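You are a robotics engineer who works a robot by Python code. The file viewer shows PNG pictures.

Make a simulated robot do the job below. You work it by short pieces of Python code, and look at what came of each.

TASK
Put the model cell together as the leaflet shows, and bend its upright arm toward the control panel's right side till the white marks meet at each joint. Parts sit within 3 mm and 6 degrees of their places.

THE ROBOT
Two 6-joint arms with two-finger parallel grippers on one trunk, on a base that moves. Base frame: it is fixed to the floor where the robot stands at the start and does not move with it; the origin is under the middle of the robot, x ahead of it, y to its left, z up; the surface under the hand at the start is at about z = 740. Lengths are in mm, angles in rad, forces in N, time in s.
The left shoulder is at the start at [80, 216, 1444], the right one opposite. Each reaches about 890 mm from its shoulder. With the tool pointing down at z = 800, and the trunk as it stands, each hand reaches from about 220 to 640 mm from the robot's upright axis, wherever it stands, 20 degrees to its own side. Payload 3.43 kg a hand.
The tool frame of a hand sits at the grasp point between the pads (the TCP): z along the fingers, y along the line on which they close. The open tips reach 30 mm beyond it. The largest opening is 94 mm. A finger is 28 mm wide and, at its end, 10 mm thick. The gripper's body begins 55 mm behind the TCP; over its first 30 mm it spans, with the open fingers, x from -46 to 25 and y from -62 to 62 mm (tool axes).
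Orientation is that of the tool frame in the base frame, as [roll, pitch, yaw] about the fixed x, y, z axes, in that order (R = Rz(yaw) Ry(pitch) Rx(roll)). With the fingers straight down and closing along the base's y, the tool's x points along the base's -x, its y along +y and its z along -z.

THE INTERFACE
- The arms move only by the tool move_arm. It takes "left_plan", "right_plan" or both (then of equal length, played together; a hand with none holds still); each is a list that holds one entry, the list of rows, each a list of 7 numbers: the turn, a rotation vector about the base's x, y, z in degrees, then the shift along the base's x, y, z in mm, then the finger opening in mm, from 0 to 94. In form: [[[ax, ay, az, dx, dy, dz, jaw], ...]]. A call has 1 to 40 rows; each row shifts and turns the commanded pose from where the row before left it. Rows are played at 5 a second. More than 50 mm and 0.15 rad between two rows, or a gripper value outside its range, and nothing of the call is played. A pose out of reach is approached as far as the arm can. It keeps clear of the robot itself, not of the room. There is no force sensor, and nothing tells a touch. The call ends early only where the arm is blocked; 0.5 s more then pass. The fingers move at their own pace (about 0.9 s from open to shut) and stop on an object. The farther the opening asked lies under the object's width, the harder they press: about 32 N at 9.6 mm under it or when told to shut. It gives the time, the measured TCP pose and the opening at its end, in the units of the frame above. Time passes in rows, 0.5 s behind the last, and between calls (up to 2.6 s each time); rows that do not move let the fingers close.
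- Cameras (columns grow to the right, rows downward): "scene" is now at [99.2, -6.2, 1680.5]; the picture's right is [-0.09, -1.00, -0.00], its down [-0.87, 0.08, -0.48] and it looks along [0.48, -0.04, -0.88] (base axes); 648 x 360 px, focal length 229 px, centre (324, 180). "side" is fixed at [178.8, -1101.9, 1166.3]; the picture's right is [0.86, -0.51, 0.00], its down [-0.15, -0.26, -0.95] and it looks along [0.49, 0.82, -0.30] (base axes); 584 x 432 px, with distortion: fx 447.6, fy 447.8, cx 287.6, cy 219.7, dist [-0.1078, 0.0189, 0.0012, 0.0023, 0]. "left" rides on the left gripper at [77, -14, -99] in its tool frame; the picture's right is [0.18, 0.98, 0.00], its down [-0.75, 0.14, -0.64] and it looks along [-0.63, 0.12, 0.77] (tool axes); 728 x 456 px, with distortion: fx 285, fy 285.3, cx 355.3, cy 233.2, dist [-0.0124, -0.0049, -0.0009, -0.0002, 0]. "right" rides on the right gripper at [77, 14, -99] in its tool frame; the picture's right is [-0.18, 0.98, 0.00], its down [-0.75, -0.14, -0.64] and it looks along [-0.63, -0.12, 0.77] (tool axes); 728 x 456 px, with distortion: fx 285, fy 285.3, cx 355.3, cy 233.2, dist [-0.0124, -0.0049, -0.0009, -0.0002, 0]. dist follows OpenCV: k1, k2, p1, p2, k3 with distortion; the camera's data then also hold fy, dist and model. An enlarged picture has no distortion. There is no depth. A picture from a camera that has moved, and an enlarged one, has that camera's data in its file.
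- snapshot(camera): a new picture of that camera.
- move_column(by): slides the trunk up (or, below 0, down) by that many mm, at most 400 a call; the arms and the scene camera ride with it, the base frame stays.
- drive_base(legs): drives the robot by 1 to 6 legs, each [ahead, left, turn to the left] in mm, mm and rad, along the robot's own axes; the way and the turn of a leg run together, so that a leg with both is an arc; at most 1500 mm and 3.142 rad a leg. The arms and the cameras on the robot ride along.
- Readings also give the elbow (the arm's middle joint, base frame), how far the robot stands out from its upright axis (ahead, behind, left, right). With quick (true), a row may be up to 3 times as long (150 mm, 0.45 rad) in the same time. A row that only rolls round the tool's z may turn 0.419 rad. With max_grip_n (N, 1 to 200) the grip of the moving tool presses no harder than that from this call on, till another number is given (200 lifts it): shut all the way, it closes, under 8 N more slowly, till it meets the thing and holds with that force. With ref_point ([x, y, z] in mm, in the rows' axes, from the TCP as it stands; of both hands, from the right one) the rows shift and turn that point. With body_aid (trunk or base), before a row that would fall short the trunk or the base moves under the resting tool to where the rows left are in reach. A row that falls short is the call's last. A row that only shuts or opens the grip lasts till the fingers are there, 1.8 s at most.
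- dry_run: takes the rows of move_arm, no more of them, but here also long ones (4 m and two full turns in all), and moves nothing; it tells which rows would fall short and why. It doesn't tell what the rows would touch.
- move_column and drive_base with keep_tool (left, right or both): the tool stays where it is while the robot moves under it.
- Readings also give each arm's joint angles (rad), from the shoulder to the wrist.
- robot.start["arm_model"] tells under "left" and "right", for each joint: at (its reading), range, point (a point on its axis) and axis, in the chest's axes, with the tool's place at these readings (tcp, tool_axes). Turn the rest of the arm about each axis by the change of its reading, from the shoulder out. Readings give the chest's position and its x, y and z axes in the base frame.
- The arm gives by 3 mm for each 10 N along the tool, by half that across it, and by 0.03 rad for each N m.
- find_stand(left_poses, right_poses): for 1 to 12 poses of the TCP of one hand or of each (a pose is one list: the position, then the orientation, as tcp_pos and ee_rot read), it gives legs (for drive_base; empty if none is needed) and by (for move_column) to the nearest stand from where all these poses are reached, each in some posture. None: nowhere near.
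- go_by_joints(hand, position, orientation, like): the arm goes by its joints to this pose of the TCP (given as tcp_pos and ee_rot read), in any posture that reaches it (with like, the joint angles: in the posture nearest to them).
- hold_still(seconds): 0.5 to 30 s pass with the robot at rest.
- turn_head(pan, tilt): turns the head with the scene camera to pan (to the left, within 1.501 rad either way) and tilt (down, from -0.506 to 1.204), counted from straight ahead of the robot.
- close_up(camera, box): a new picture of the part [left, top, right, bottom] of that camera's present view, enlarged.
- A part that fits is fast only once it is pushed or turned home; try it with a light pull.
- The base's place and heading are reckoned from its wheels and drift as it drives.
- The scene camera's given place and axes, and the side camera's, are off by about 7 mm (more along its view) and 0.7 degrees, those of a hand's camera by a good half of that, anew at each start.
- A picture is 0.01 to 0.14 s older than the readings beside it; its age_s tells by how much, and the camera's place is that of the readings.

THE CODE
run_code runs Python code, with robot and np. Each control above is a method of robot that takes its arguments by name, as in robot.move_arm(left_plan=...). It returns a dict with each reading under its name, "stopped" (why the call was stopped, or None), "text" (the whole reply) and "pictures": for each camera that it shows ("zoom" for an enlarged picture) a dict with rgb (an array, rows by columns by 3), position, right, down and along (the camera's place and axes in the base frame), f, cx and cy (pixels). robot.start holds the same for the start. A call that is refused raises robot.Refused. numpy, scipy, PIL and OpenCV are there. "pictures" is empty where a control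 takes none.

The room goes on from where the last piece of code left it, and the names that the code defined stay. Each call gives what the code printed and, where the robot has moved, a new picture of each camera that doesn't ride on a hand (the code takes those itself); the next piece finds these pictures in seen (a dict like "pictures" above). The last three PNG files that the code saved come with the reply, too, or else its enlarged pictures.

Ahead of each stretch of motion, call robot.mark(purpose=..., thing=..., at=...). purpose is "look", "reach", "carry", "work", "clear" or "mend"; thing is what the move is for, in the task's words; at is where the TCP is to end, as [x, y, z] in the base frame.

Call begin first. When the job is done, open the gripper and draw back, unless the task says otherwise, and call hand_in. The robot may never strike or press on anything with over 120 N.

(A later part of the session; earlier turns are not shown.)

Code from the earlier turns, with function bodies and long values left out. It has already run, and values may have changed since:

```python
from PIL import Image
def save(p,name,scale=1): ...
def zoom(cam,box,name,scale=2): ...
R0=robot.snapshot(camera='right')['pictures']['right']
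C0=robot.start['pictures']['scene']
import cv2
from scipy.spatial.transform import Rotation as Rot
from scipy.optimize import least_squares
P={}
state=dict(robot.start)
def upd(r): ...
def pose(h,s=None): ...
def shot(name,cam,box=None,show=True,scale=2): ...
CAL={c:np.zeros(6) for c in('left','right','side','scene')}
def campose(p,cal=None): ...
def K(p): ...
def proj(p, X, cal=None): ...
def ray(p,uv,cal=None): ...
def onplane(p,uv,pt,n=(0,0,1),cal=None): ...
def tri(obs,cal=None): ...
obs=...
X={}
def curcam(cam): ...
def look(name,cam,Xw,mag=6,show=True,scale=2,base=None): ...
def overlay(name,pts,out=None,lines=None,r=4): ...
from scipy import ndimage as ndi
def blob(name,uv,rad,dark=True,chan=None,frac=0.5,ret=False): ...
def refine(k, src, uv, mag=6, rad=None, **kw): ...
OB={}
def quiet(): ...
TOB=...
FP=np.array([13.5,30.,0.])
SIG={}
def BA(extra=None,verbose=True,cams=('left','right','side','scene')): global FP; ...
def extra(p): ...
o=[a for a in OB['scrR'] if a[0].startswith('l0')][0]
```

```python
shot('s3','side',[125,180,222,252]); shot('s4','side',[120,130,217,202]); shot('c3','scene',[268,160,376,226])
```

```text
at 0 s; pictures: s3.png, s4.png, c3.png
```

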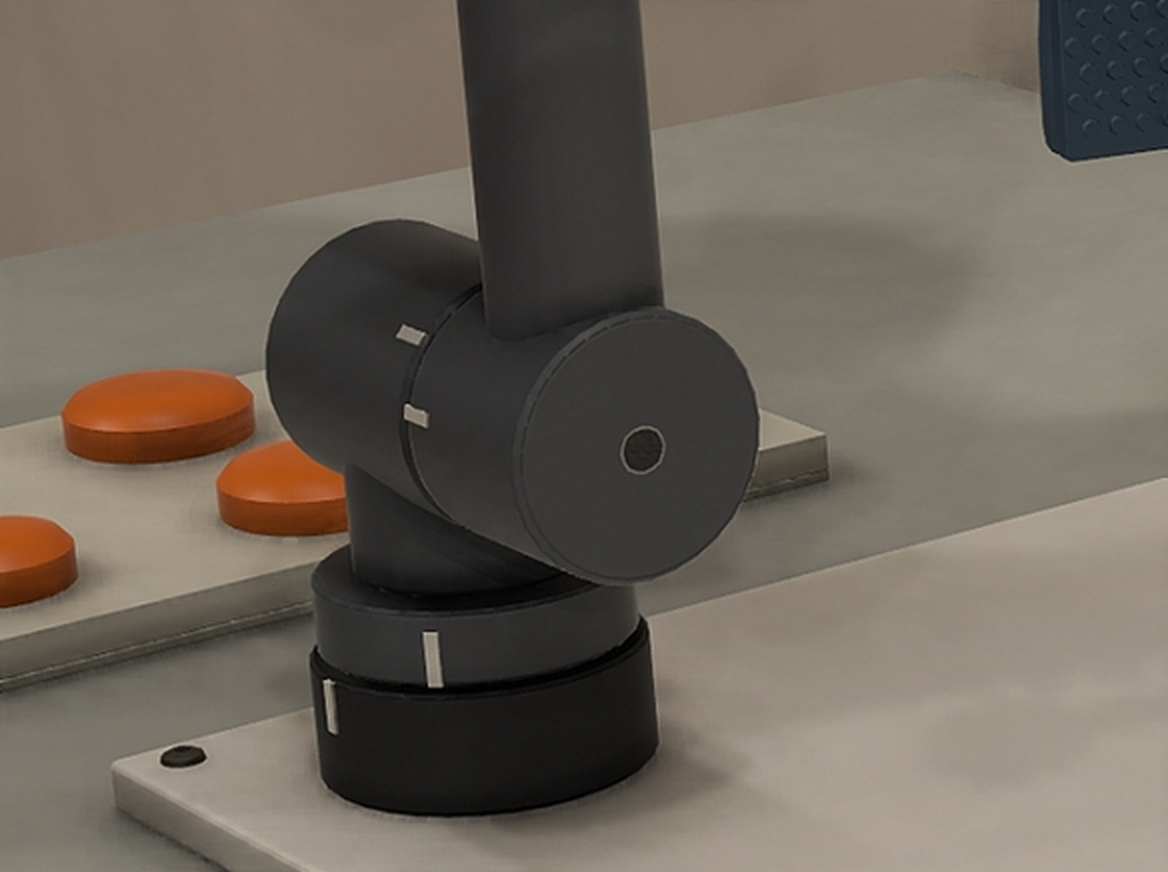

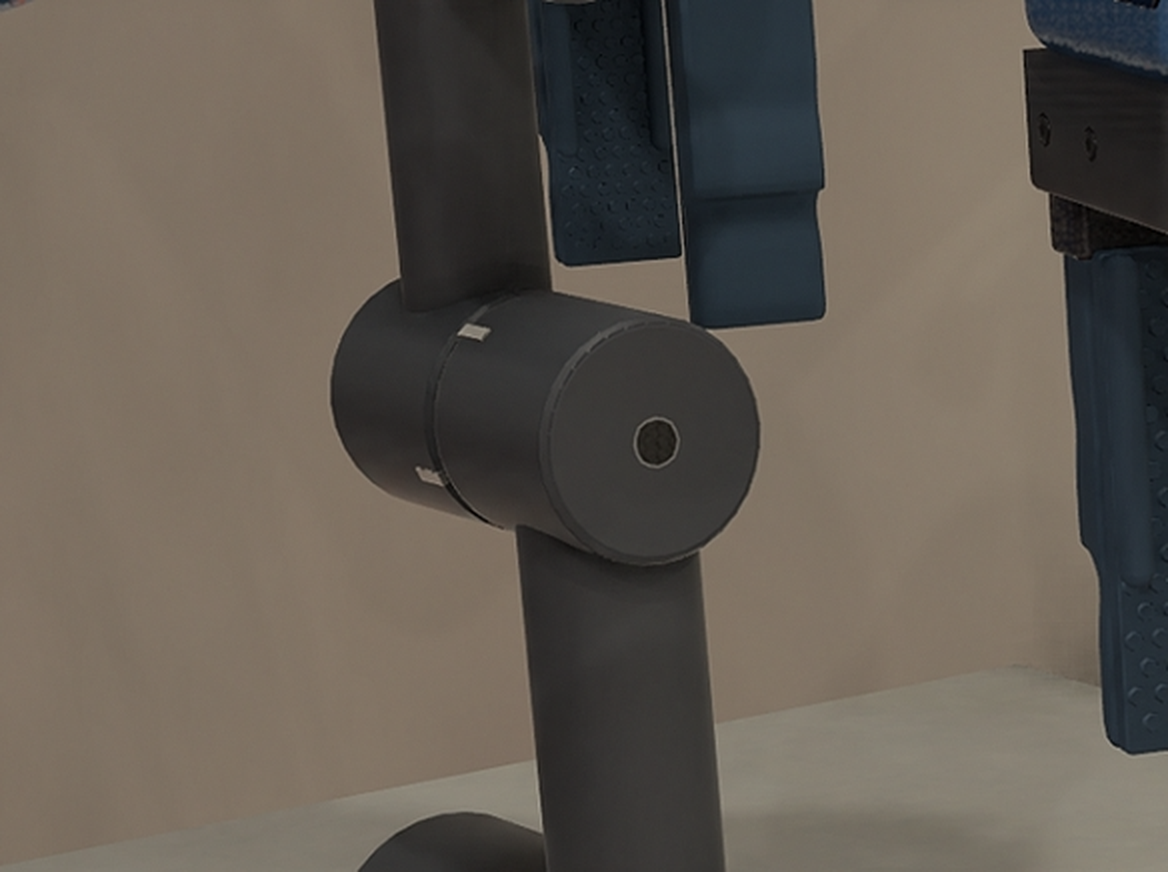

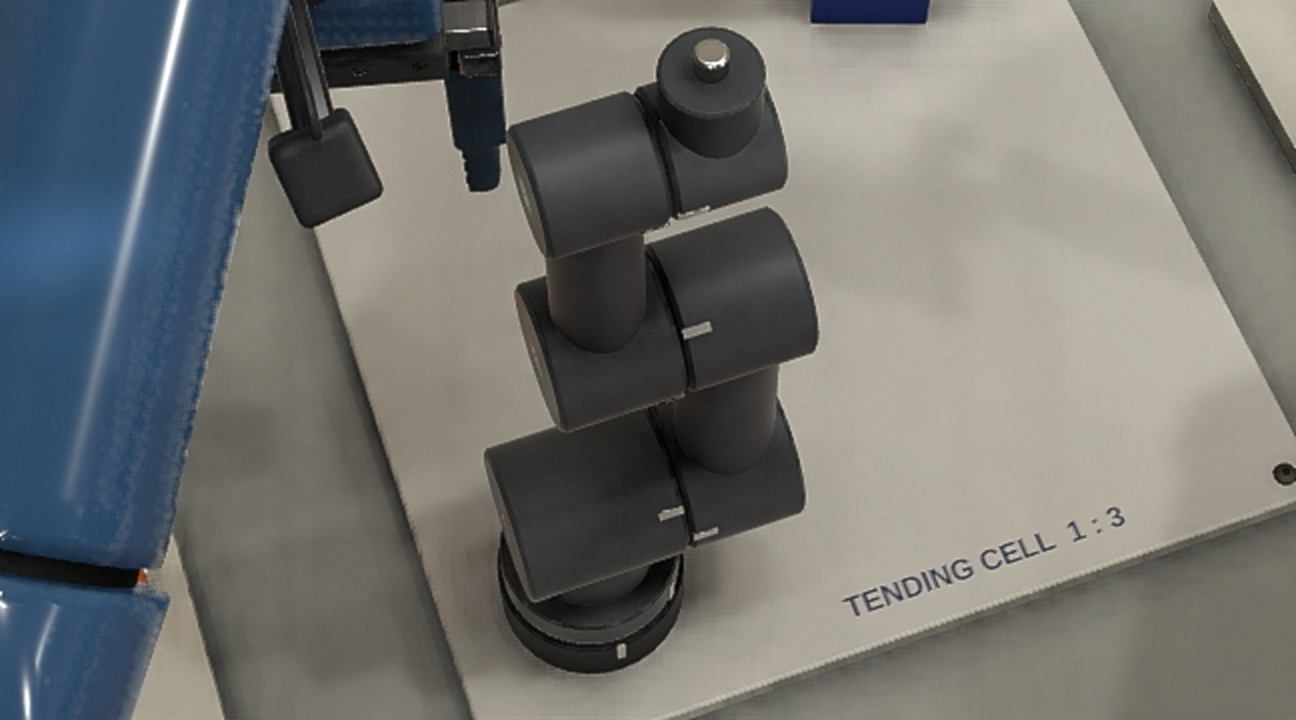

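```python
shot('s5','side',[125,95,222,167],show=False)
a0=np.radians(14.17); U=np.array([np.cos(a0),np.sin(a0),0]); V=np.array([-np.sin(a0),np.cos(a0),0]); Z=np.array([0,0,1.])
def pl(x): d=np.array(x)-X['sFL']; return np.array([d@U,d@V,x[2]])
M={}
for k,o in {'shF':[('s3',(411,335)),('c3',(671,514))],'shM':[('s3',(416,415)),('c3',(706,534))],'elF':[('s4',(474,332)),('c3',(697,329))],
 'bF':[('s3',(331,706)),('c3',(622,651))],'bM':[('s3',(433,659)),('c3',(673,588))],'wrM':[('s5',(356,330)),('c3',(694,212))]}.items():
    M[k],e=tri(o); print(k,M[k],pl(M[k]),e)
# base bottom circle on the plate
for uv in[(322,780),(360,805),(450,815),(560,800),(657,745)]: print(pl(onplane('s3',uv,750)))
for uv in[(505,620),(545,661),(595,672),(650,655),(681,610)]: print(pl(onplane('c3',uv,750)))
save(P['s5'],'s5.png',2)
```

```text
shF [440.24 -39.38 857.72] [ 25.51 -72.78 857.72] [0.07 0.07]
shM [436.84 -51.61 844.21] [ 19.22 -83.81 844.21] [0.04 0.04]
elF [449.29 -48.48 983.21] [ 32.07 -83.82 983.21] [0.15 0.15]
bF [421.01 -18.83 773.03] [ 11.9  -48.15 773.03] [0.17 0.17]
bM [438.67 -39.91 787.1 ] [ 23.87 -72.91 787.1 ] [0.5 0.5]
wrM [ 444.95  -46.52 1065.56] [  28.33  -80.86 1065.56] [0.21 0.21]
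[ 16.51 -30.76 750.  ]
[ 14.93 -50.27 750.  ]
[ 25.62 -69.33 750.  ]
[ 46.88 -78.27 750.  ]
[ 79.62 -63.9  750.  ]
[ 47.15 -11.48 750.  ]
[ 26.03 -21.01 750.  ]
[ 15.34 -37.85 750.  ]
[ 14.68 -60.16 750.  ]
[ 27.97 -77.69 750.  ]
at 0 s; pictures: s5.png
```

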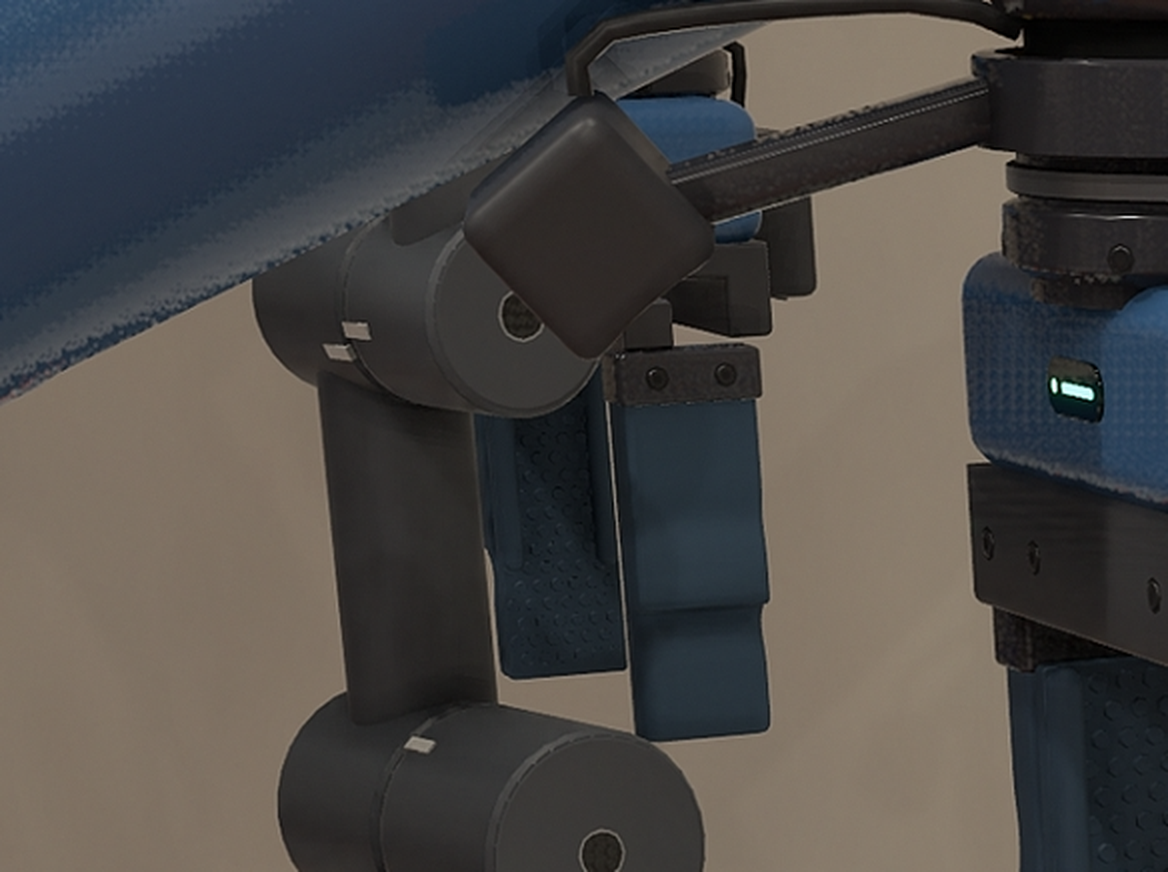

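```python
def W(u,v,z): x=X['sFL']+u*U+v*V; x[2]=z; return x
pts=np.array([pl(onplane('s3',uv,750))[:2] for uv in[(322,780),(360,805),(450,815),(560,800),(657,745)]]+[pl(onplane('c3',uv,750))[:2] for uv in[(505,620),(545,661),(595,672),(650,655),(681,610)]])
s=least_squares(lambda q:np.hypot(*(pts-q[:2]).T)-q[2],[47,-47,34]); print(s.x,s.fun)
u0=s.x[0]
for nm,n,uv in[('shHoleR','s3',(643,450)),('elHoleR','s4',(657,441)),('wrHoleR','s5',(521,315)),('pegtop','c3',(711,53)),('flangetop','c3',(711,73)),('elHoleL','c3',(534,355)),('wrHoleL','c3',(524,190))]:
    print(nm,pl(onplane(n,uv,W(u0,0,0),U)))
for nm,n,uv,v in[('elM','s4',(429,476),-72.8),('wrF','s5',(339,352),-69.8)]:
    print(nm,pl(onplane(n,uv,W(0,v,0),V)))
# end face rims
for nm,n,hv,uvs in[('sh','s3',(643,450),[(655,312),(759,430),(620,582),(523,460)]),('el','s4',(657,441),[(665,322),(760,430),(650,563),(552,450)]),('wr','s5',(521,315),[(510,415),(436,325)])]:
    h=onplane(n,hv,W(u0,0,0),U); print(nm,[round(np.linalg.norm(onplane(n,uv,h,V)-h),1) for uv in uvs])
for nm,uvs in[('shL',[(485,453),(535,601)]),('shR',[(803,508)]),('elL',[(515,288),(565,432)]),('elR',[(770,207),(817,349)]),('wrL',[(508,131),(551,258)]),('wrR',[(785,183)])]:
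    print(nm,[pl(onplane('c3',uv,{'sh':842,'el':962,'wr':1066}[nm[:2]])) for uv in uvs])
```

```text
[ 48.63 -46.16  34.74] [ 0.88 -0.78 -2.08 -2.58  0.97 -0.02 -0.92 -0.42  1.99  2.96]
shHoleR [  48.63 -122.04  838.51]
elHoleR [  48.63 -122.42  963.91]
wrHoleR [  48.63 -108.72 1068.72]
pegtop [  48.63  -92.71 1112.49]
flangetop [  48.63  -92.85 1102.38]
elHoleL [ 48.63 -35.01 966.69]
wrHoleL [  48.63  -37.39 1070.51]
elM [ 24.88 -72.8  953.29]
wrF [  29.89  -69.8  1060.35]
sh [np.float64(28.8), np.float64(27.5), np.float64(27.8), np.float64(27.5)]
el [np.float64(23.6), np.float64(23.5), np.float64(24.5), np.float64(23.2)]
wr [np.float64(19.4), np.float64(18.5)]
shL [array([ 76.82, -18.99, 842.  ]), array([ 16.53, -18.53, 842.  ])]
shR [array([  17.8 , -120.52,  842.  ])]
elL [array([ 75.89, -37.17, 962.  ]), array([ 22.07, -36.35, 962.  ])]
elR [array([  76.38, -125.6 ,  962.  ]), array([  22.6 , -121.36,  962.  ])]
wrL [array([  71.27,  -39.64, 1066.  ]), array([  27.85,  -38.33, 1066.  ])]
wrR [array([  28.54, -108.36, 1066.  ])]
at 0 s; pictures: none, as the robot has not moved
```

```python
shot('s0','side',None,show=False); shot('c0','scene',[170,60,500,300],show=False)
def rect(name,z,ur=(-120,520),vr=(-760,480),res=1.0,org=None,A=None,B=None):
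    us=np.arange(ur[1],ur[0],-res); vs=np.arange(vr[1],vr[0],-res)
    uu,vv=np.meshgrid(us,vs,indexing='ij')
    o=np.array([X['sFL'][0],X['sFL'][1],z]) if org is None else org
    Pw=o+uu[...,None]*(U if A is None else A)+vv[...,None]*(V if B is None else B)
    p=P[name]; uv=(proj(p,Pw.reshape(-1,3))/p['scale']-.5).reshape(uu.shape+(2,)).astype(np.float32)
    c,R=campose(p); uv[((Pw-c)@R[:,2])<30]=-10
    return cv2.remap(p['rgb'],uv[...,0],uv[...,1],cv2.INTER_CUBIC)
P['r0']=dict(R0,cam='right',name='r0',scale=2,state=dict(P['s1']['state']))
im=np.vstack([np.hstack([rect('s0',750,res=1.6),rect('c0',750,res=1.6)]),np.hstack([rect('l0',750,res=1.6),rect('r0',750,res=1.6)])])
Image.fromarray(im).save('a.png')
```

```text
at 0 s; pictures: a.png
```

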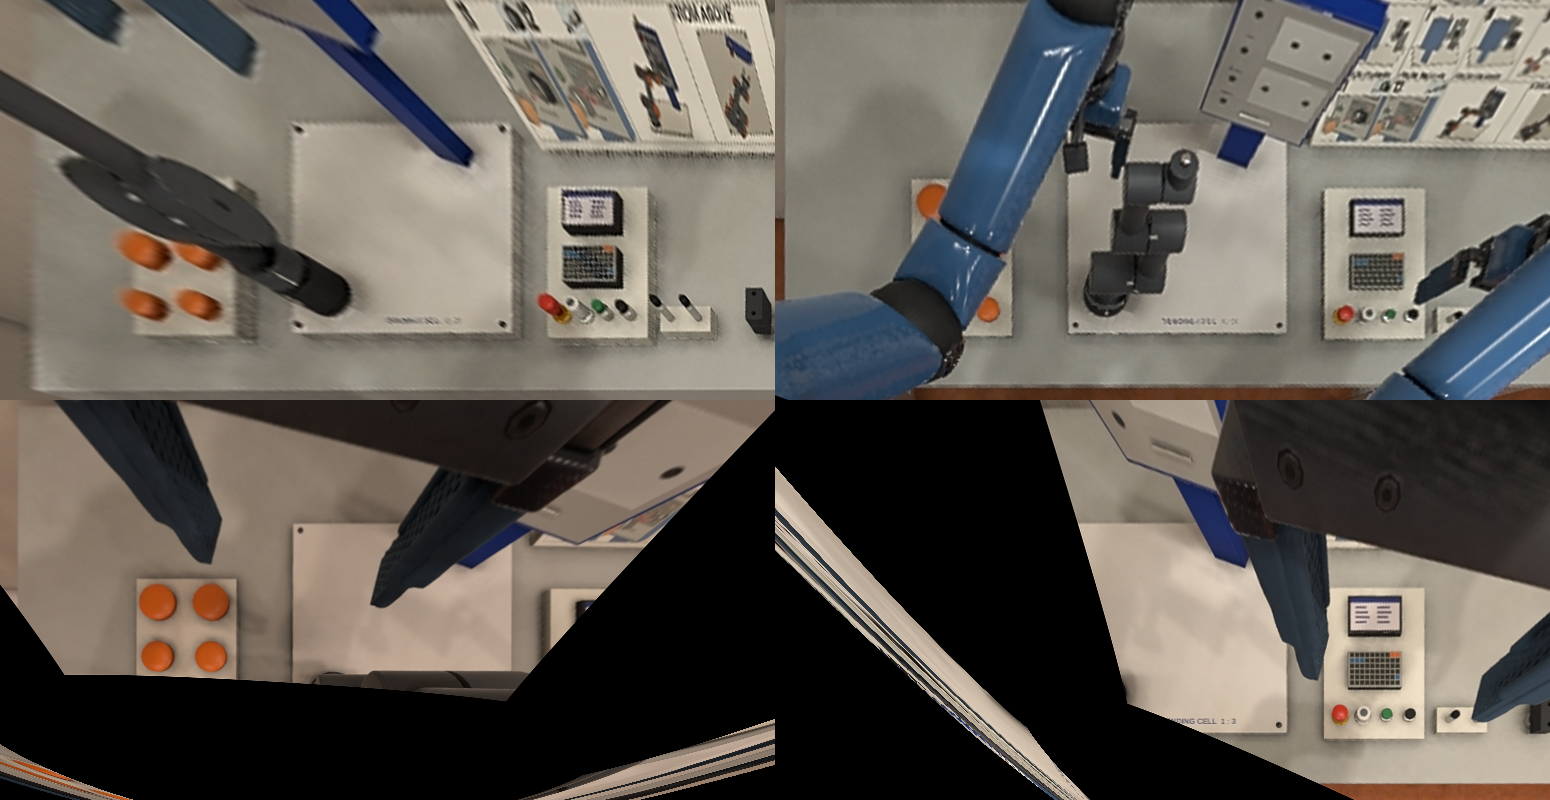

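```python
shot('t1','right',[500,170,728,300]); shot('t2','left',[0,150,290,330]); shot('t3','scene',[270,95,400,175])
```

```text
at 0 s; pictures: t1.png, t2.png, t3.png
```

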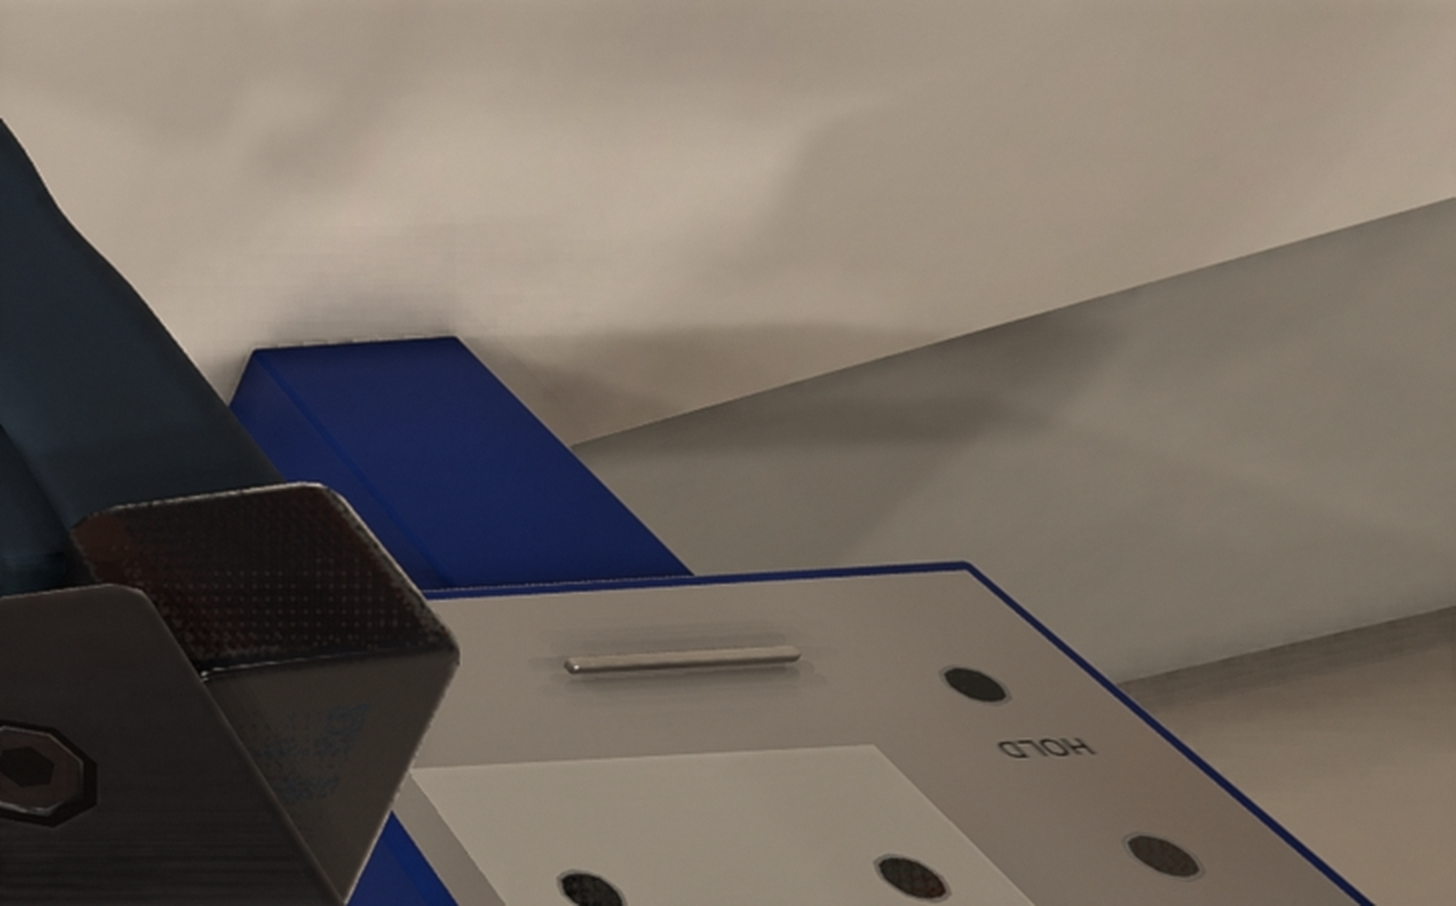

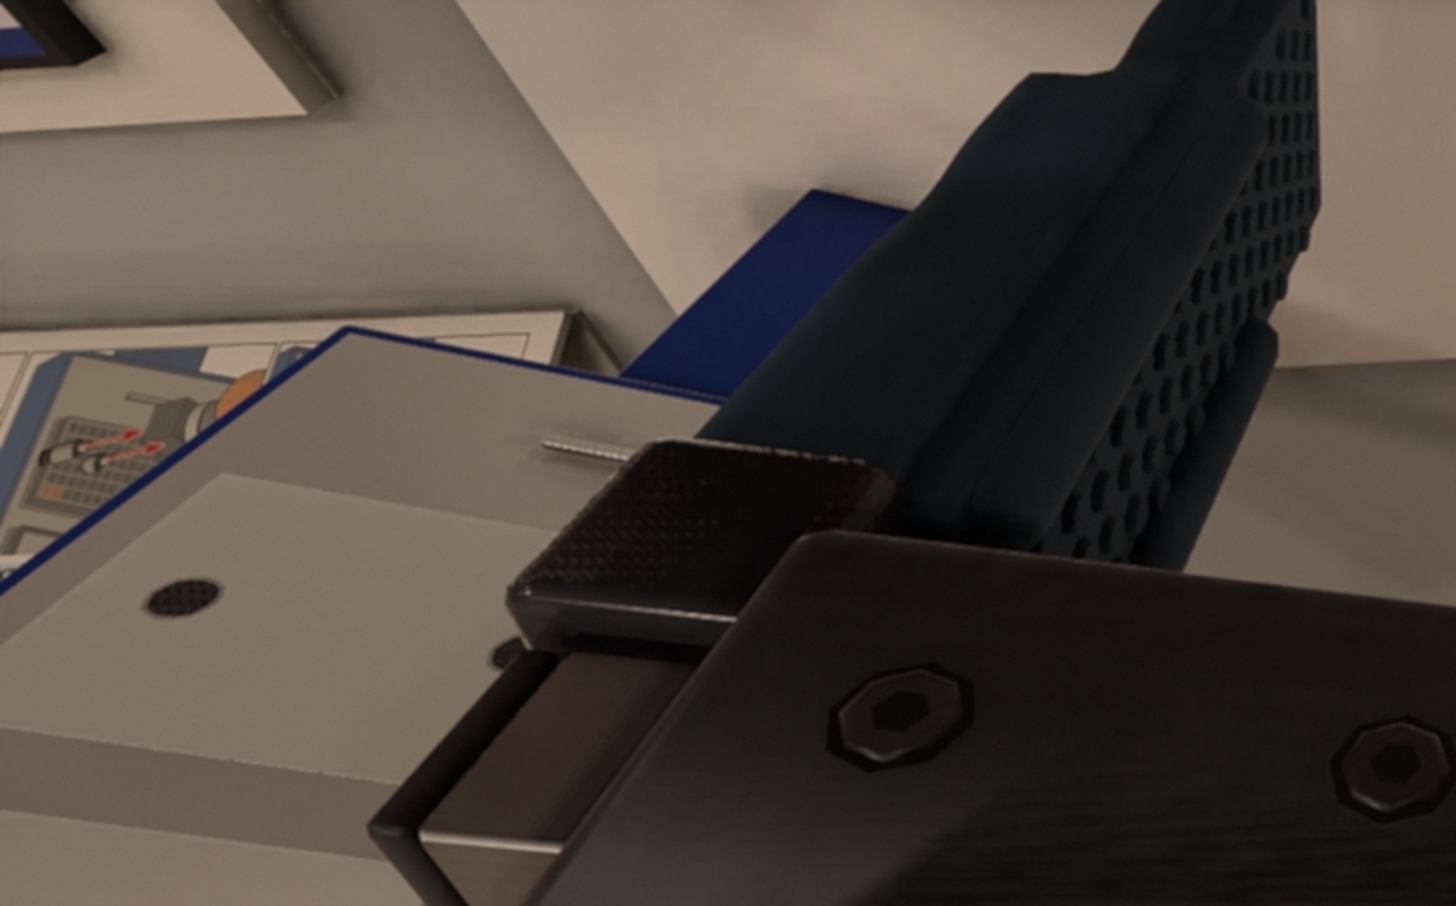

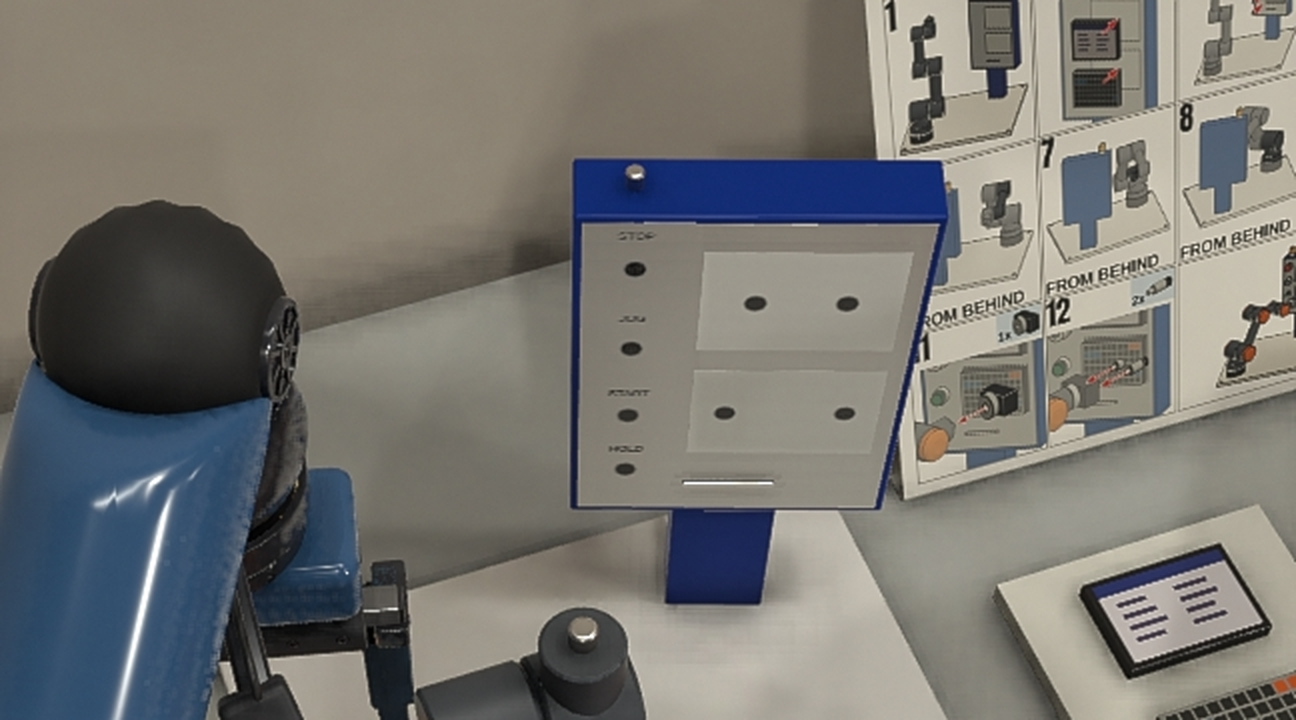

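```python
shot('s6','side',[222,262,319,334]); shot('s7','side',[265,250,362,322]); shot('s8','side',[295,305,412,388])
```

```text
at 0 s; pictures: s6.png, s7.png, s8.png
```

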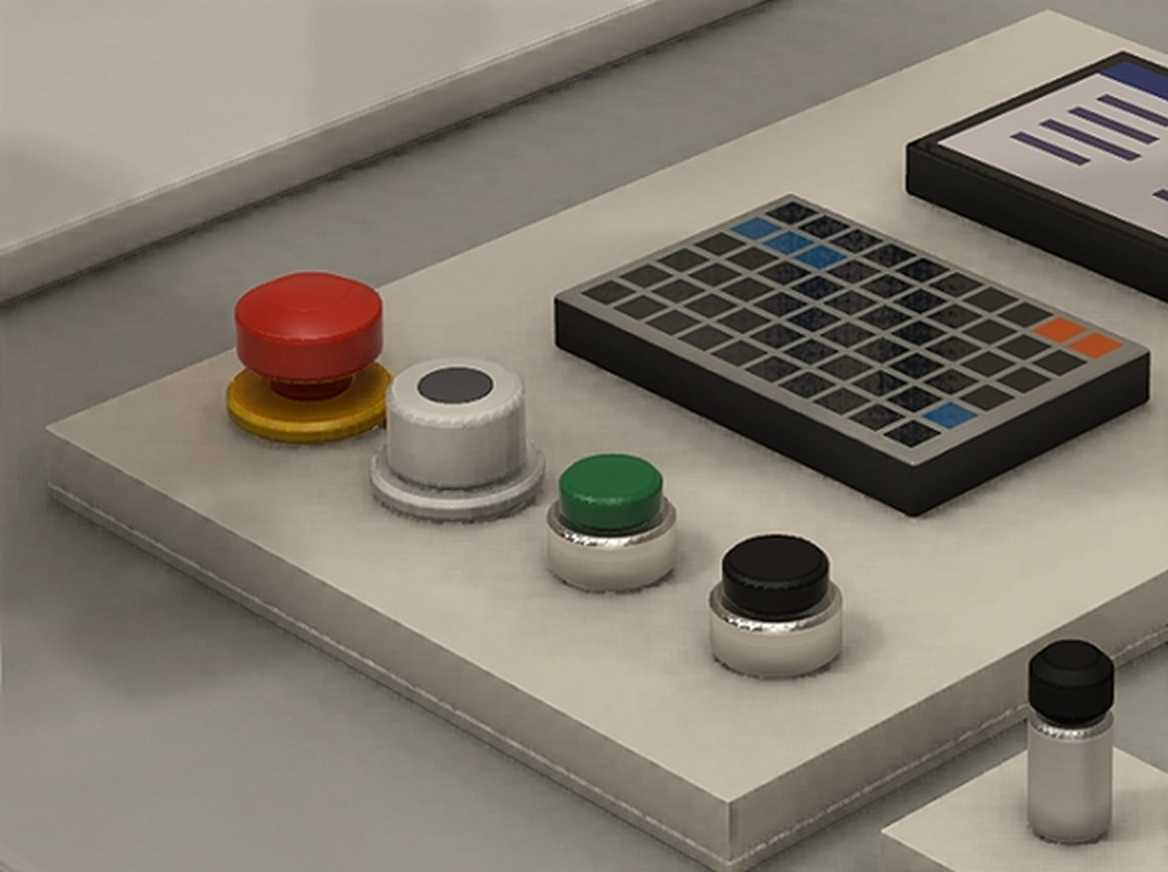

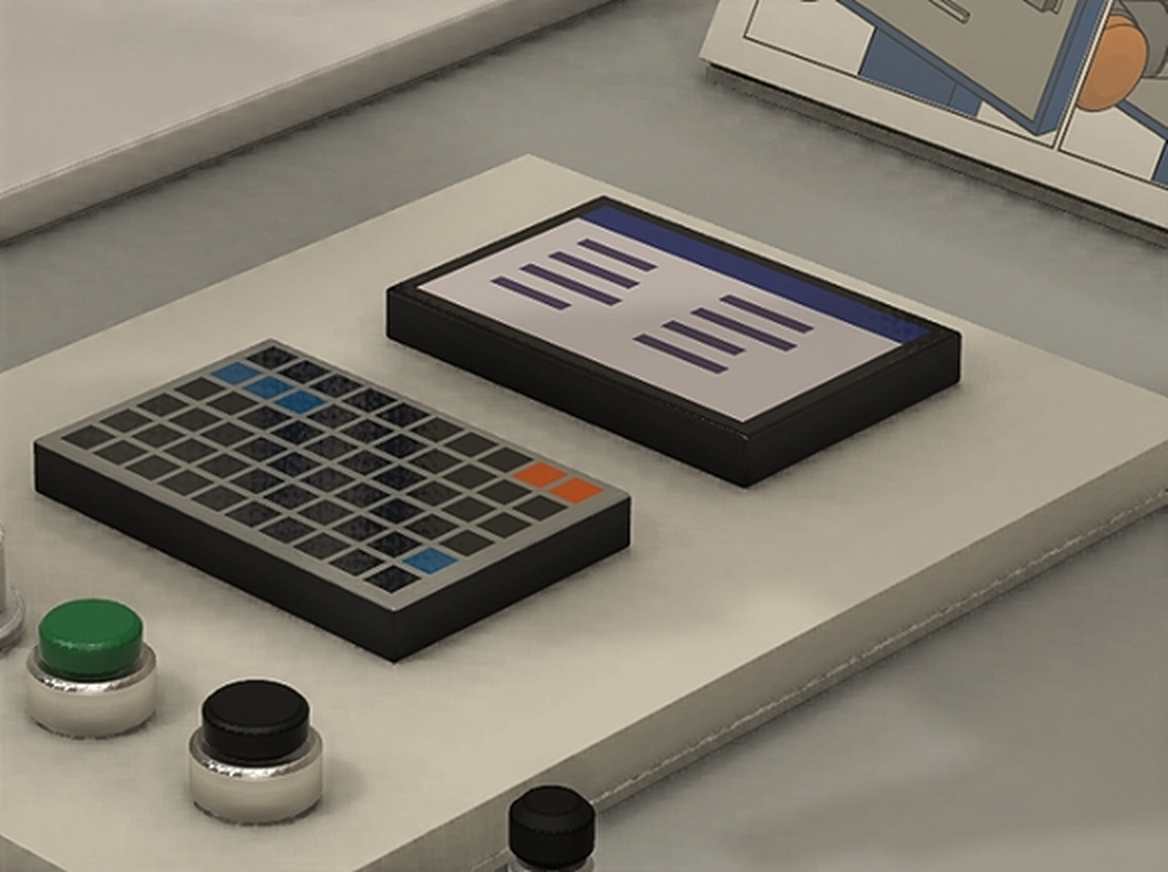

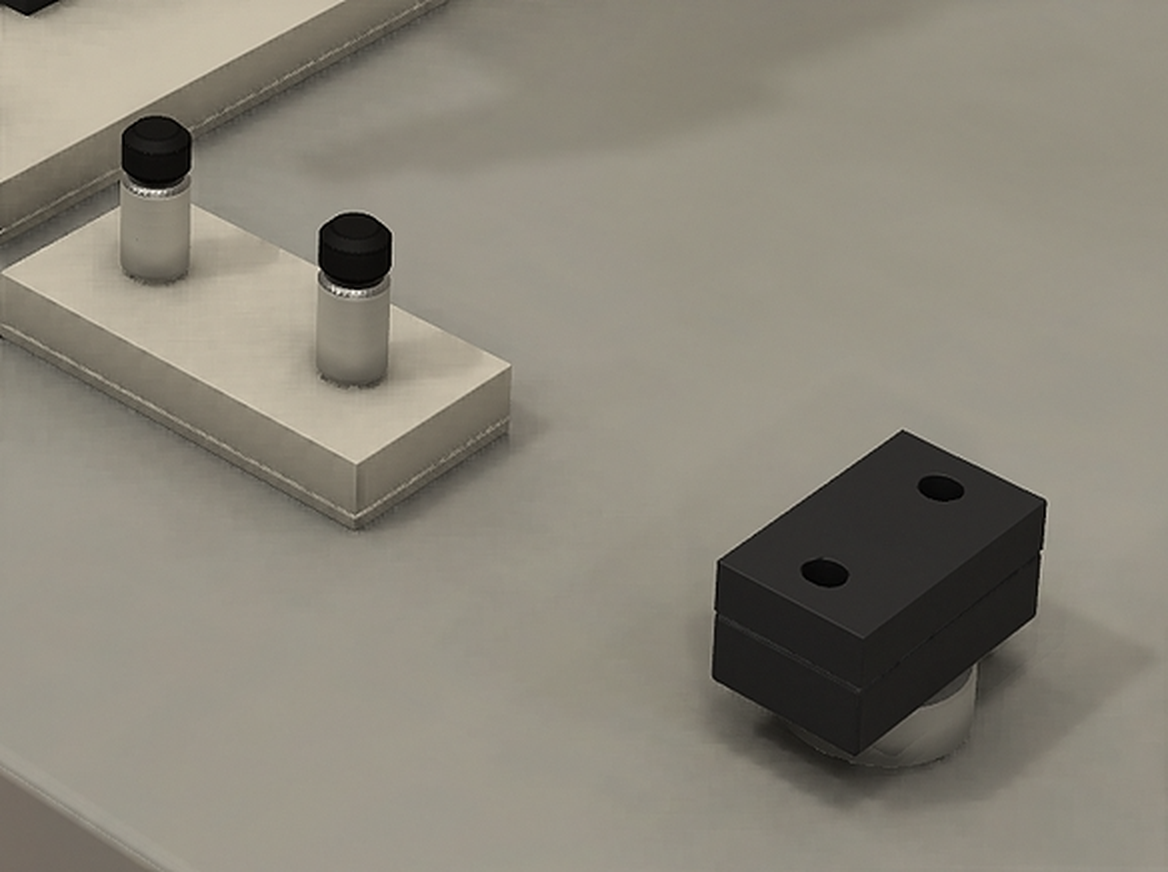

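```python
new={'kFL':[('s7',(34,442)),('r2',(986,301))],'kFR':[('s7',(393,611)),('r2',(703,413))],'kBR':[('s7',(631,495)),('r2',(783,561))],'kBL':[('s7',(272,338)),('r2',(1047,463))],
'nFL':[('s7',(387,290)),('r2',(1074,539))],'nFR':[('s7',(748,435)),('r2',(819,631))],'nBR':[('s7',(961,334)),('r2',(885,748))],'nBL':[('s7',(607,196)),('r2',(1123,670))],
'trFR':[('s6',(729,802)),('r2',(442,211))],'bred':[('s6',(309,296)),('r2',(984,143))],'bsil':[('s6',(455,385)),('r2',(844,204))],'bgrn':[('s6',(611,475)),('r2',(714,257))],'bblk':[('s6',(776,557)),('r2',(590,311))],
'pin1':[('s8',(156,128)),('r2',(365,408))],'ptFR':[('s8',(357,463)),('r2',(163,388))],'ptFL':[('s8',(2,272)),('r2',(400,277))],
'blkH1':[('s8',(825,573)),('r1',(261,391))],'blkH2':[('s8',(942,488)),('r1',(291,422))]}
for k,o in new.items():
    X[k],e=tri(o); print(k,X[k],pl(X[k]),e)
for k in ['kFL','kFR','kBR','kBL','nFL','nFR','nBR','nBL','trFR','bsil','ptFR']: OB[k]=new[k]; SIG[k]=.5
print('table', pl(tri([('s8',(357,528)),('r2',(173,370))])[0]))
def vdrop(n,uv,x):  # height at which pixel's ray passes the vertical through x
    c,d=ray(P[n],uv); nn=np.array([d[0],d[1],0]); return onplane(n,uv,np.array(x),nn)
print('key bottom',vdrop('s7',(395,660),X['kFR']),'scr bottom',vdrop('s7',(747,487),X['nFR']),'tray bottom',vdrop('s6',(729,872),X['trFR']))
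for k,uvs in{'bred':[(235,316),(383,316),(237,348),(227,398)],'bsil':[(386,392),(525,392),(387,458),(370,470),(546,470)],'bgrn':[(559,480),(663,480),(546,520),(677,520),(548,560)],'bblk':[(722,563),(829,563),(709,602),(843,602),(711,643)]}.items():
    print(k,[(round(np.linalg.norm((vdrop('s6',uv,X[k])-X[k])[:2]),1),round(vdrop('s6',uv,X[k])[2],1)) for uv in uvs])
k='pin1'; print(k,[(round(np.linalg.norm((vdrop('s8',uv,X[k])-X[k])[:2]),1),round(vdrop('s8',uv,X[k])[2],1)) for uv in [(122,138),(191,138),(122,166),(120,180),(121,266),(190,266)]])
X['pin2']=onplane('s8',(355,225),X['pin1'][2]); print(X['pin2'],pl(X['pin2']))
zb=(X['blkH1'][2]+X['blkH2'][2])/2
bc=[onplane('s8',uv,zb) for uv in[(719,561),(864,638),(1046,500),(903,430)]]; print([pl(b) for b in bc],[np.linalg.norm(bc[i]-bc[i-1]) for i in range(4)])
print(vdrop('s8',(861,688),bc[1]),vdrop('s8',(857,755),bc[1]))
```

```text
kFL [ 558.44 -384.15  761.41] [  55.72 -435.99  761.41] [0.05 0.05]
kFR [ 578.25 -464.54  761.26] [  55.25 -518.8   761.26] [0.52 0.52]
kBR [ 632.27 -450.93  761.22] [ 110.96 -518.82  761.22] [0.39 0.39]
kBL [ 611.87 -370.55  761.54] [ 110.85 -435.9   761.54] [0.4 0.4]
nFL [ 639.75 -363.69  761.43] [ 139.56 -436.06  761.43] [0.11 0.11]
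nFR [ 660.38 -444.14  762.  ] [ 139.87 -519.12  762.  ] [0.29 0.29]
nBR [ 715.67 -429.72  761.05] [ 197.01 -518.67  761.05] [0.33 0.33]
nBL [ 695.51 -349.62  761.11] [ 197.07 -436.07  761.11] [0.57 0.57]
trFR [ 513.19 -520.45  751.59] [ -21.52 -557.08  751.59] [0.46 0.46]
bred [ 513.66 -382.92  772.18] [  12.6  -423.85  772.18] [0.6 0.6]
bsil [ 522.92 -417.47  769.24] [  13.13 -459.61  769.24] [0.15 0.15]
bgrn [ 531.81 -451.93  766.69] [  13.31 -495.2   766.69] [0.43 0.43]
bblk [ 540.59 -486.74  766.59] [  13.3  -531.1   766.59] [0.61 0.61]
pin1 [ 551.22 -549.87  778.41] [   8.15 -594.91  778.41] [0.67 0.67]
ptFR [ 547.7  -614.63  751.56] [ -11.12 -656.84  751.56] [0.33 0.33]
ptFL [ 528.45 -537.43  751.24] [ -10.88 -577.27  751.24] [0.35 0.35]
blkH1 [ 574.92 -693.2   769.52] [  -3.96 -739.67  769.52] [0.04 0.04]
blkH2 [ 603.23 -686.96  770.08] [  25.02 -740.56  770.08] [0.35 0.35]
table [ -11.33 -657.66  740.13]
key bottom [ 578.91 -464.95  753.06] scr bottom [ 660.59 -444.3   752.66] tray bottom [ 513.48 -520.61  740.44]
bred [(np.float64(11.5), np.float64(769.6)), (np.float64(12.4), np.float64(768.3)), (np.float64(11.4), np.float64(763.8)), (np.float64(13.3), np.float64(754.9))]
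bsil [(np.float64(10.7), np.float64(768.6)), (np.float64(11.1), np.float64(767.7)), (np.float64(10.9), np.float64(757.0)), (np.float64(13.6), np.float64(755.0)), (np.float64(14.2), np.float64(753.9))]
bgrn [(np.float64(7.6), np.float64(766.3)), (np.float64(8.3), np.float64(765.9)), (np.float64(9.7), np.float64(759.5)), (np.float64(10.4), np.float64(759.0)), (np.float64(9.5), np.float64(752.6))]
bblk [(np.float64(7.5), np.float64(766.0)), (np.float64(8.4), np.float64(765.9)), (np.float64(9.5), np.float64(759.5)), (np.float64(10.5), np.float64(759.4)), (np.float64(9.3), np.float64(752.6))]
pin1 [(np.float64(5.2), np.float64(776.8)), (np.float64(6.5), np.float64(777.1)), (np.float64(5.2), np.float64(771.4)), (np.float64(5.5), np.float64(768.7)), (np.float64(5.1), np.float64(751.9)), (np.float64(6.7), np.float64(752.3))]
[ 563.06 -592.05  778.41] [   9.31 -638.7   778.41]
[array([ -12.84, -727.22,  769.8 ]), array([ -13.11, -752.56,  769.8 ]), array([  34.34, -753.03,  769.8 ]), array([  34.64, -727.66,  769.8 ])] [np.float64(47.47506944503544), np.float64(25.34162445255252), np.float64(47.453024099465345), np.float64(25.367917915745224)]
[ 569.27 -708.    761.35] [ 569.36 -708.09  749.92]
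at 0 s; pictures: none, as the robot has not moved
```

```python
AM=robot.start['arm_model']; JI=[0,1,3,4,5,6]
def rodr(a,t):
    a=np.asarray(a,float); Kx=np.array([[0,-a[2],a[1]],[a[2],0,-a[0]],[-a[1],a[0],0]]); return np.eye(3)+np.sin(t)*Kx+(1-np.cos(t))*Kx@Kx
ARM={}
for h in AM:
    m=AM[h]; ax=np.array(m['axis'])[JI]; ax/=np.linalg.norm(ax,axis=1)[:,None]
    ARM[h]=dict(at=np.array(m['at'])[JI],rng=np.array(m['range'])[JI],pt=np.array(m['point'])[JI],ax=ax,tcp=np.array(m['tcp']),R=Rot.from_matrix(np.array(m['tool_axes']).T).as_matrix())
def fk(h,q,chest):
    m=ARM[h]; R=np.eye(3); t=np.zeros(3); pts=[]; axs=[]
    for i in range(6):
        pts.append(R@m['pt'][i]+t); axs.append(R@m['ax'][i])
        Ri=rodr(m['ax'][i],q[i]-m['at'][i]); t=t+R@(m['pt'][i]-Ri@m['pt'][i]); R=R@Ri
    Rc=chest[1]; c=chest[0]
    return Rc@(R@m['tcp']+t)+c,Rc@R@m['R'],np.array(pts)@Rc.T+c,np.array(axs)@Rc.T
def chest_now(dz=0): return (np.array(state['chest position'],float)+[0,0,dz],np.array(state['chest axes']).T)
def chest_at(z,x=0,y=0,th=0): return (np.array([x,y,z],float),rodr(Z,th))
def qnow(h): return np.array(state[h+'_joint angles'])[JI]
def ik(h,p,R,q0,chest,it=60):
    q=np.array(q0,float); rng=ARM[h]['rng']
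    for _ in range(it):
        pp,RR,pts,axs=fk(h,q,chest); e=np.r_[p-pp,Rot.from_matrix(R@RR.T).as_rotvec()*200]
        if np.abs(e).max()<.02: break
        J=np.vstack([np.cross(axs,pp-pts).T,axs.T*200]); dq=np.linalg.solve(J.T@J+4*np.eye(6),J.T@e)
        dq*=min(1,.3/np.abs(dq).max()); q=np.clip(q+dq,rng[:,0],rng[:,1])
    return q,np.abs(e).max()
def iks(h,p,R,chest):
    out=[]
    for j5 in(0,1.6,-1.6,2.7,-2.7):
        for j6 in(-1,1):
            for j7 in(0,2,-2):
                q,e=ik(h,p,R,[0,.3,1.4,j5,j6,j7],chest,40)
                if e<.5 and not any(np.abs(q-o).max()<.05 for o in out): out.append(q)
    return out
def margin(h,q): r=ARM[h]['rng']; return np.minimum(q-r[:,0],r[:,1]-q)
def unit(a): a=np.array(a,float); return a/np.linalg.norm(a)
def frame(z,x=None,y=None):
    z=unit(z)
    if x is not None: x=unit(x-(x@z)*z); y=np.cross(z,x)
    else: y=unit(y-(y@z)*z); x=np.cross(y,z)
    return np.array([x,y,z]).T
def hd(deg,el=0): a,e=np.radians([deg,el]); return np.array([np.cos(a)*np.cos(e),np.sin(a)*np.cos(e),np.sin(e)])
for h in('left','right'): print(fk(h,qnow(h),chest_now())[0],state[h+'_tcp_pos'],fk(h,qnow(h),chest_now())[2][2],state[h+'_elbow'])
shot('s9','side',[0,0,300,220]); shot('s10','side',[0,190,300,432])
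```

```text
[526.59  67.6  999.76] [527.0, 69.0, 998.6] [ 234.41  164.09 1117.86] [236.4, 166.2, 1120.0]
[ 467.72 -433.76 1000.13] [468.7, -433.4, 999.1] [ 202.15 -284.78 1107.54] [206.2, -285.5, 1108.7]
at 0 s; pictures: s9.png, s10.png
```

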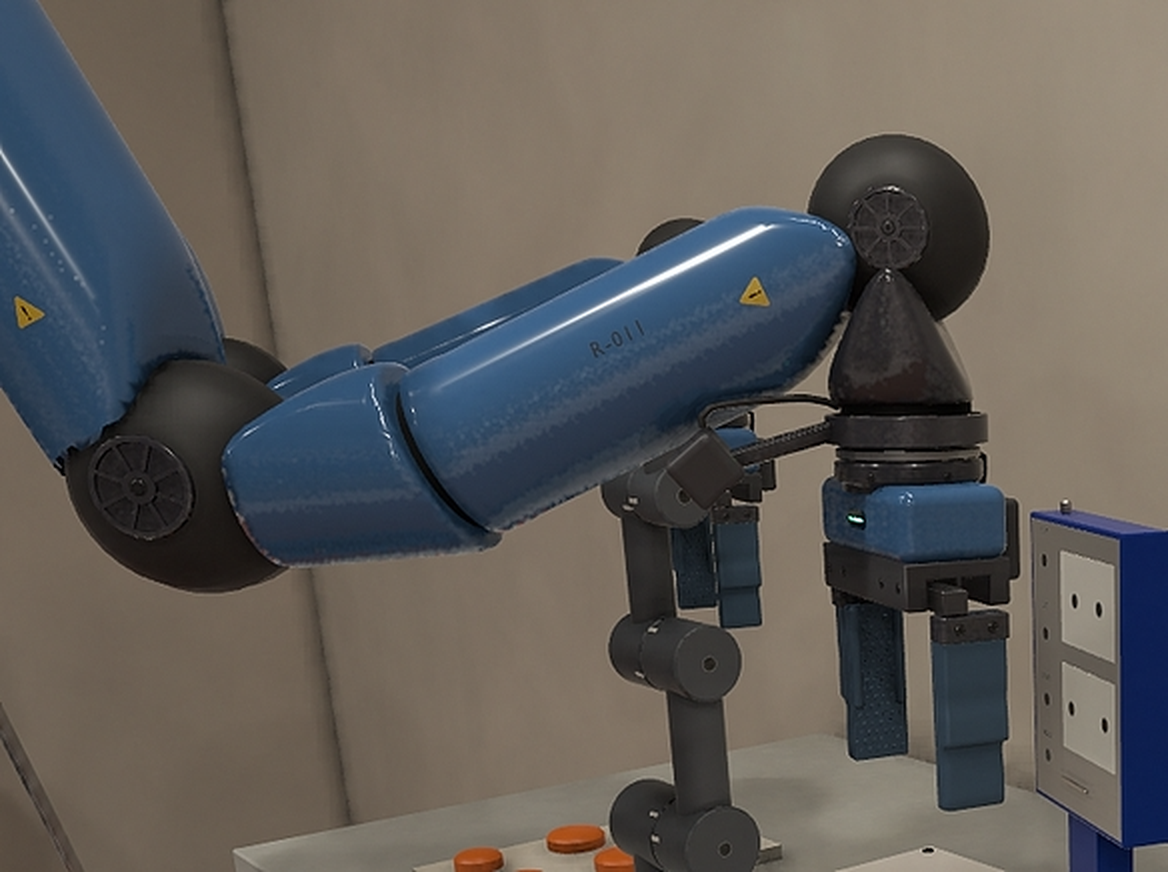

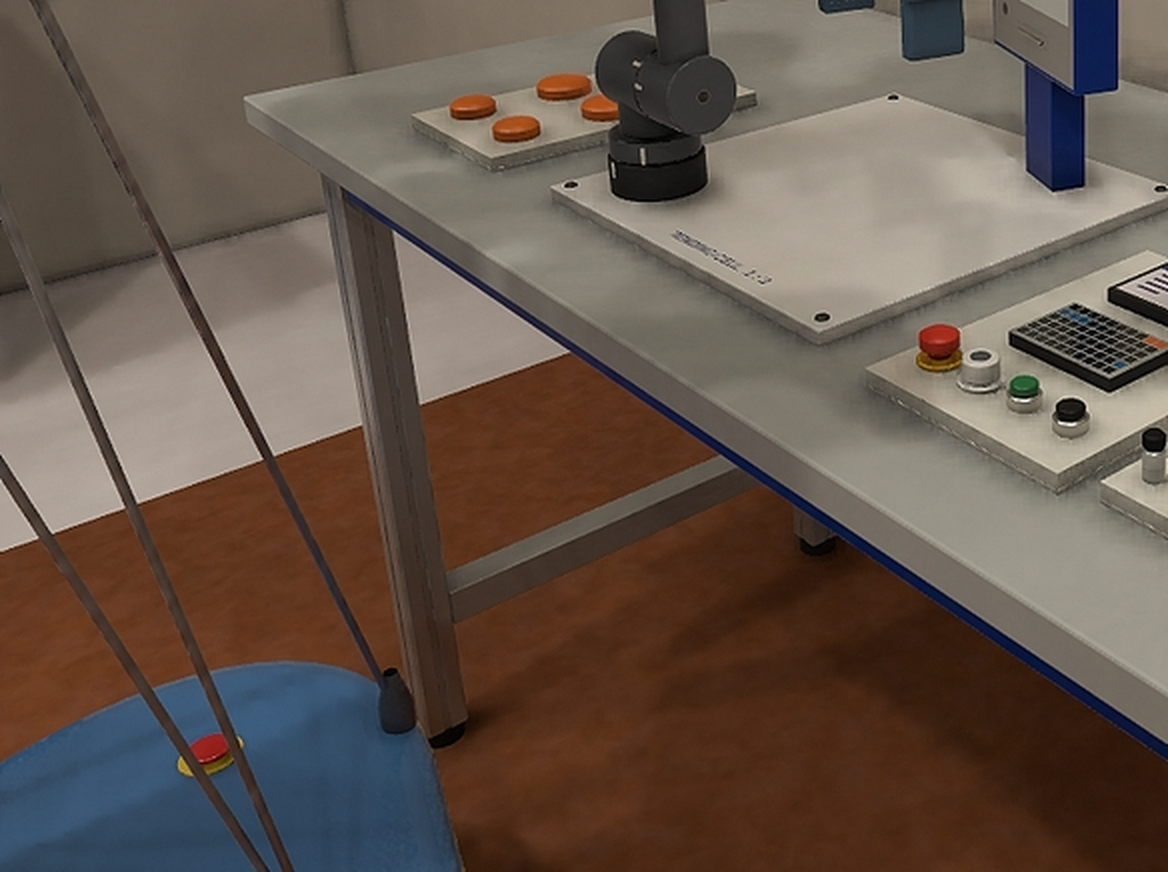

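```python
P['cf']=dict(C0,cam='scene',name='cf',scale=1,state=dict(P['s1']['state']))
for k,a,b in[('lTL',(362,141),(358,81)),('lTR',(543,167),(441,68)),('lBL',(324,256),(362,150)),('lBR',(494,316),(436,131))]:
    X[k],e=tri([('s0',np.array(a)*2),('cf',b)]); print(k,X[k],pl(X[k]),e)
for k in['pTFR','pTBR','pTFL','pBFR','pBFL','peg']: X[k]=tri(obs[k])[0]
ap=np.radians(-5.83); N=np.array([np.cos(ap),np.sin(ap),0]); NL=np.cross(Z,N); PC=(X['scrL']+X['scrR'])/2
def pn(x): d=np.array(x)-PC; return np.array([d@N,d@NL,x[2]])
for k in['pTFR','pTBR','pTFL','pBFR','pBFL','peg','h1','keyL','keyR','scrL']: print(k,pn(X[k]))
print('table corners',pl(onplane('s10',(245,98),740)),pl(onplane('r1',(89,312),740)),pl(onplane('s1',(480,405),740)))
print('post',[pn(onplane('s1',uv,750)) for uv in[(781,640),(815,669),(857,664)]])
print('caps',[pl(onplane('l0',uv,759)) for uv in[(940,254),(1083,246),(972,84),(1141,75)]],[pl(onplane('s1',uv,759)) for uv in[(116,585),(60,557),(178,531)]], pl(onplane('l0',(865,318),752)),pl(onplane('l0',(1114,303),752)),pl(onplane('s1',(86,628),752)))
print('base rim',[onplane('s10',uv,z_) for uv in[(397,730),(280,662),(460,860)] for z_ in(250,)])
```

```text
lTL [ 925.73 -227.31 1017.1 ] [ 450.23 -373.84 1017.1 ] [15.32 15.32]
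lTR [1021.63 -640.55 1001.84] [ 442.05 -797.98 1001.84] [0.4 0.4]
lBL [ 779.8  -264.17  738.23] [ 299.72 -373.86  738.23] [1.14 1.14]
lBR [ 867.4  -678.74  743.4 ] [ 283.16 -797.26  743.4 ] [3.33 3.33]
pTFR [   1.2   -54.12 1046.  ]
pTBR [  32.8   -54.85 1046.66]
pTFL [   1.54   99.69 1046.31]
pBFR [  0.29 -54.87 843.54]
pBFL [  0.63  99.64 842.68]
peg [  17.17   73.8  1055.26]
h1 [  -0.     72.97 1015.85]
keyL [ -0.    28.01 920.  ]
keyR [ -0.03 -28.03 920.01]
scrL [  0.04  20.01 994.83]
table corners [-93.03 458.05 740.  ] [ -90.29 -822.73  740.  ] [525.26 464.76 740.  ]
post [array([  9.76,  58.49, 750.  ]), array([  8.7 ,   5.08, 750.  ]), array([ 34.28,   2.02, 750.  ])]
caps [array([191.98, 140.5 , 759.  ]), array([192.03, 223.36, 759.  ]), array([107.97, 140.4 , 759.  ]), array([108.18, 223.44, 759.  ])] [array([ 25.78, 146.38, 759.  ]), array([ 25.84, 230.23, 759.  ]), array([110.33, 229.67, 759.  ])] [233.31 102.79 752.  ] [232.4  260.39 752.  ] [-16.   100.29 752.  ]
base rim [array([220.95, 124.3 , 250.  ]), array([140.36, 276.03, 250.  ]), array([243.19, -55.54, 250.  ])]
at 0 s; pictures: none, as the robot has not moved
```

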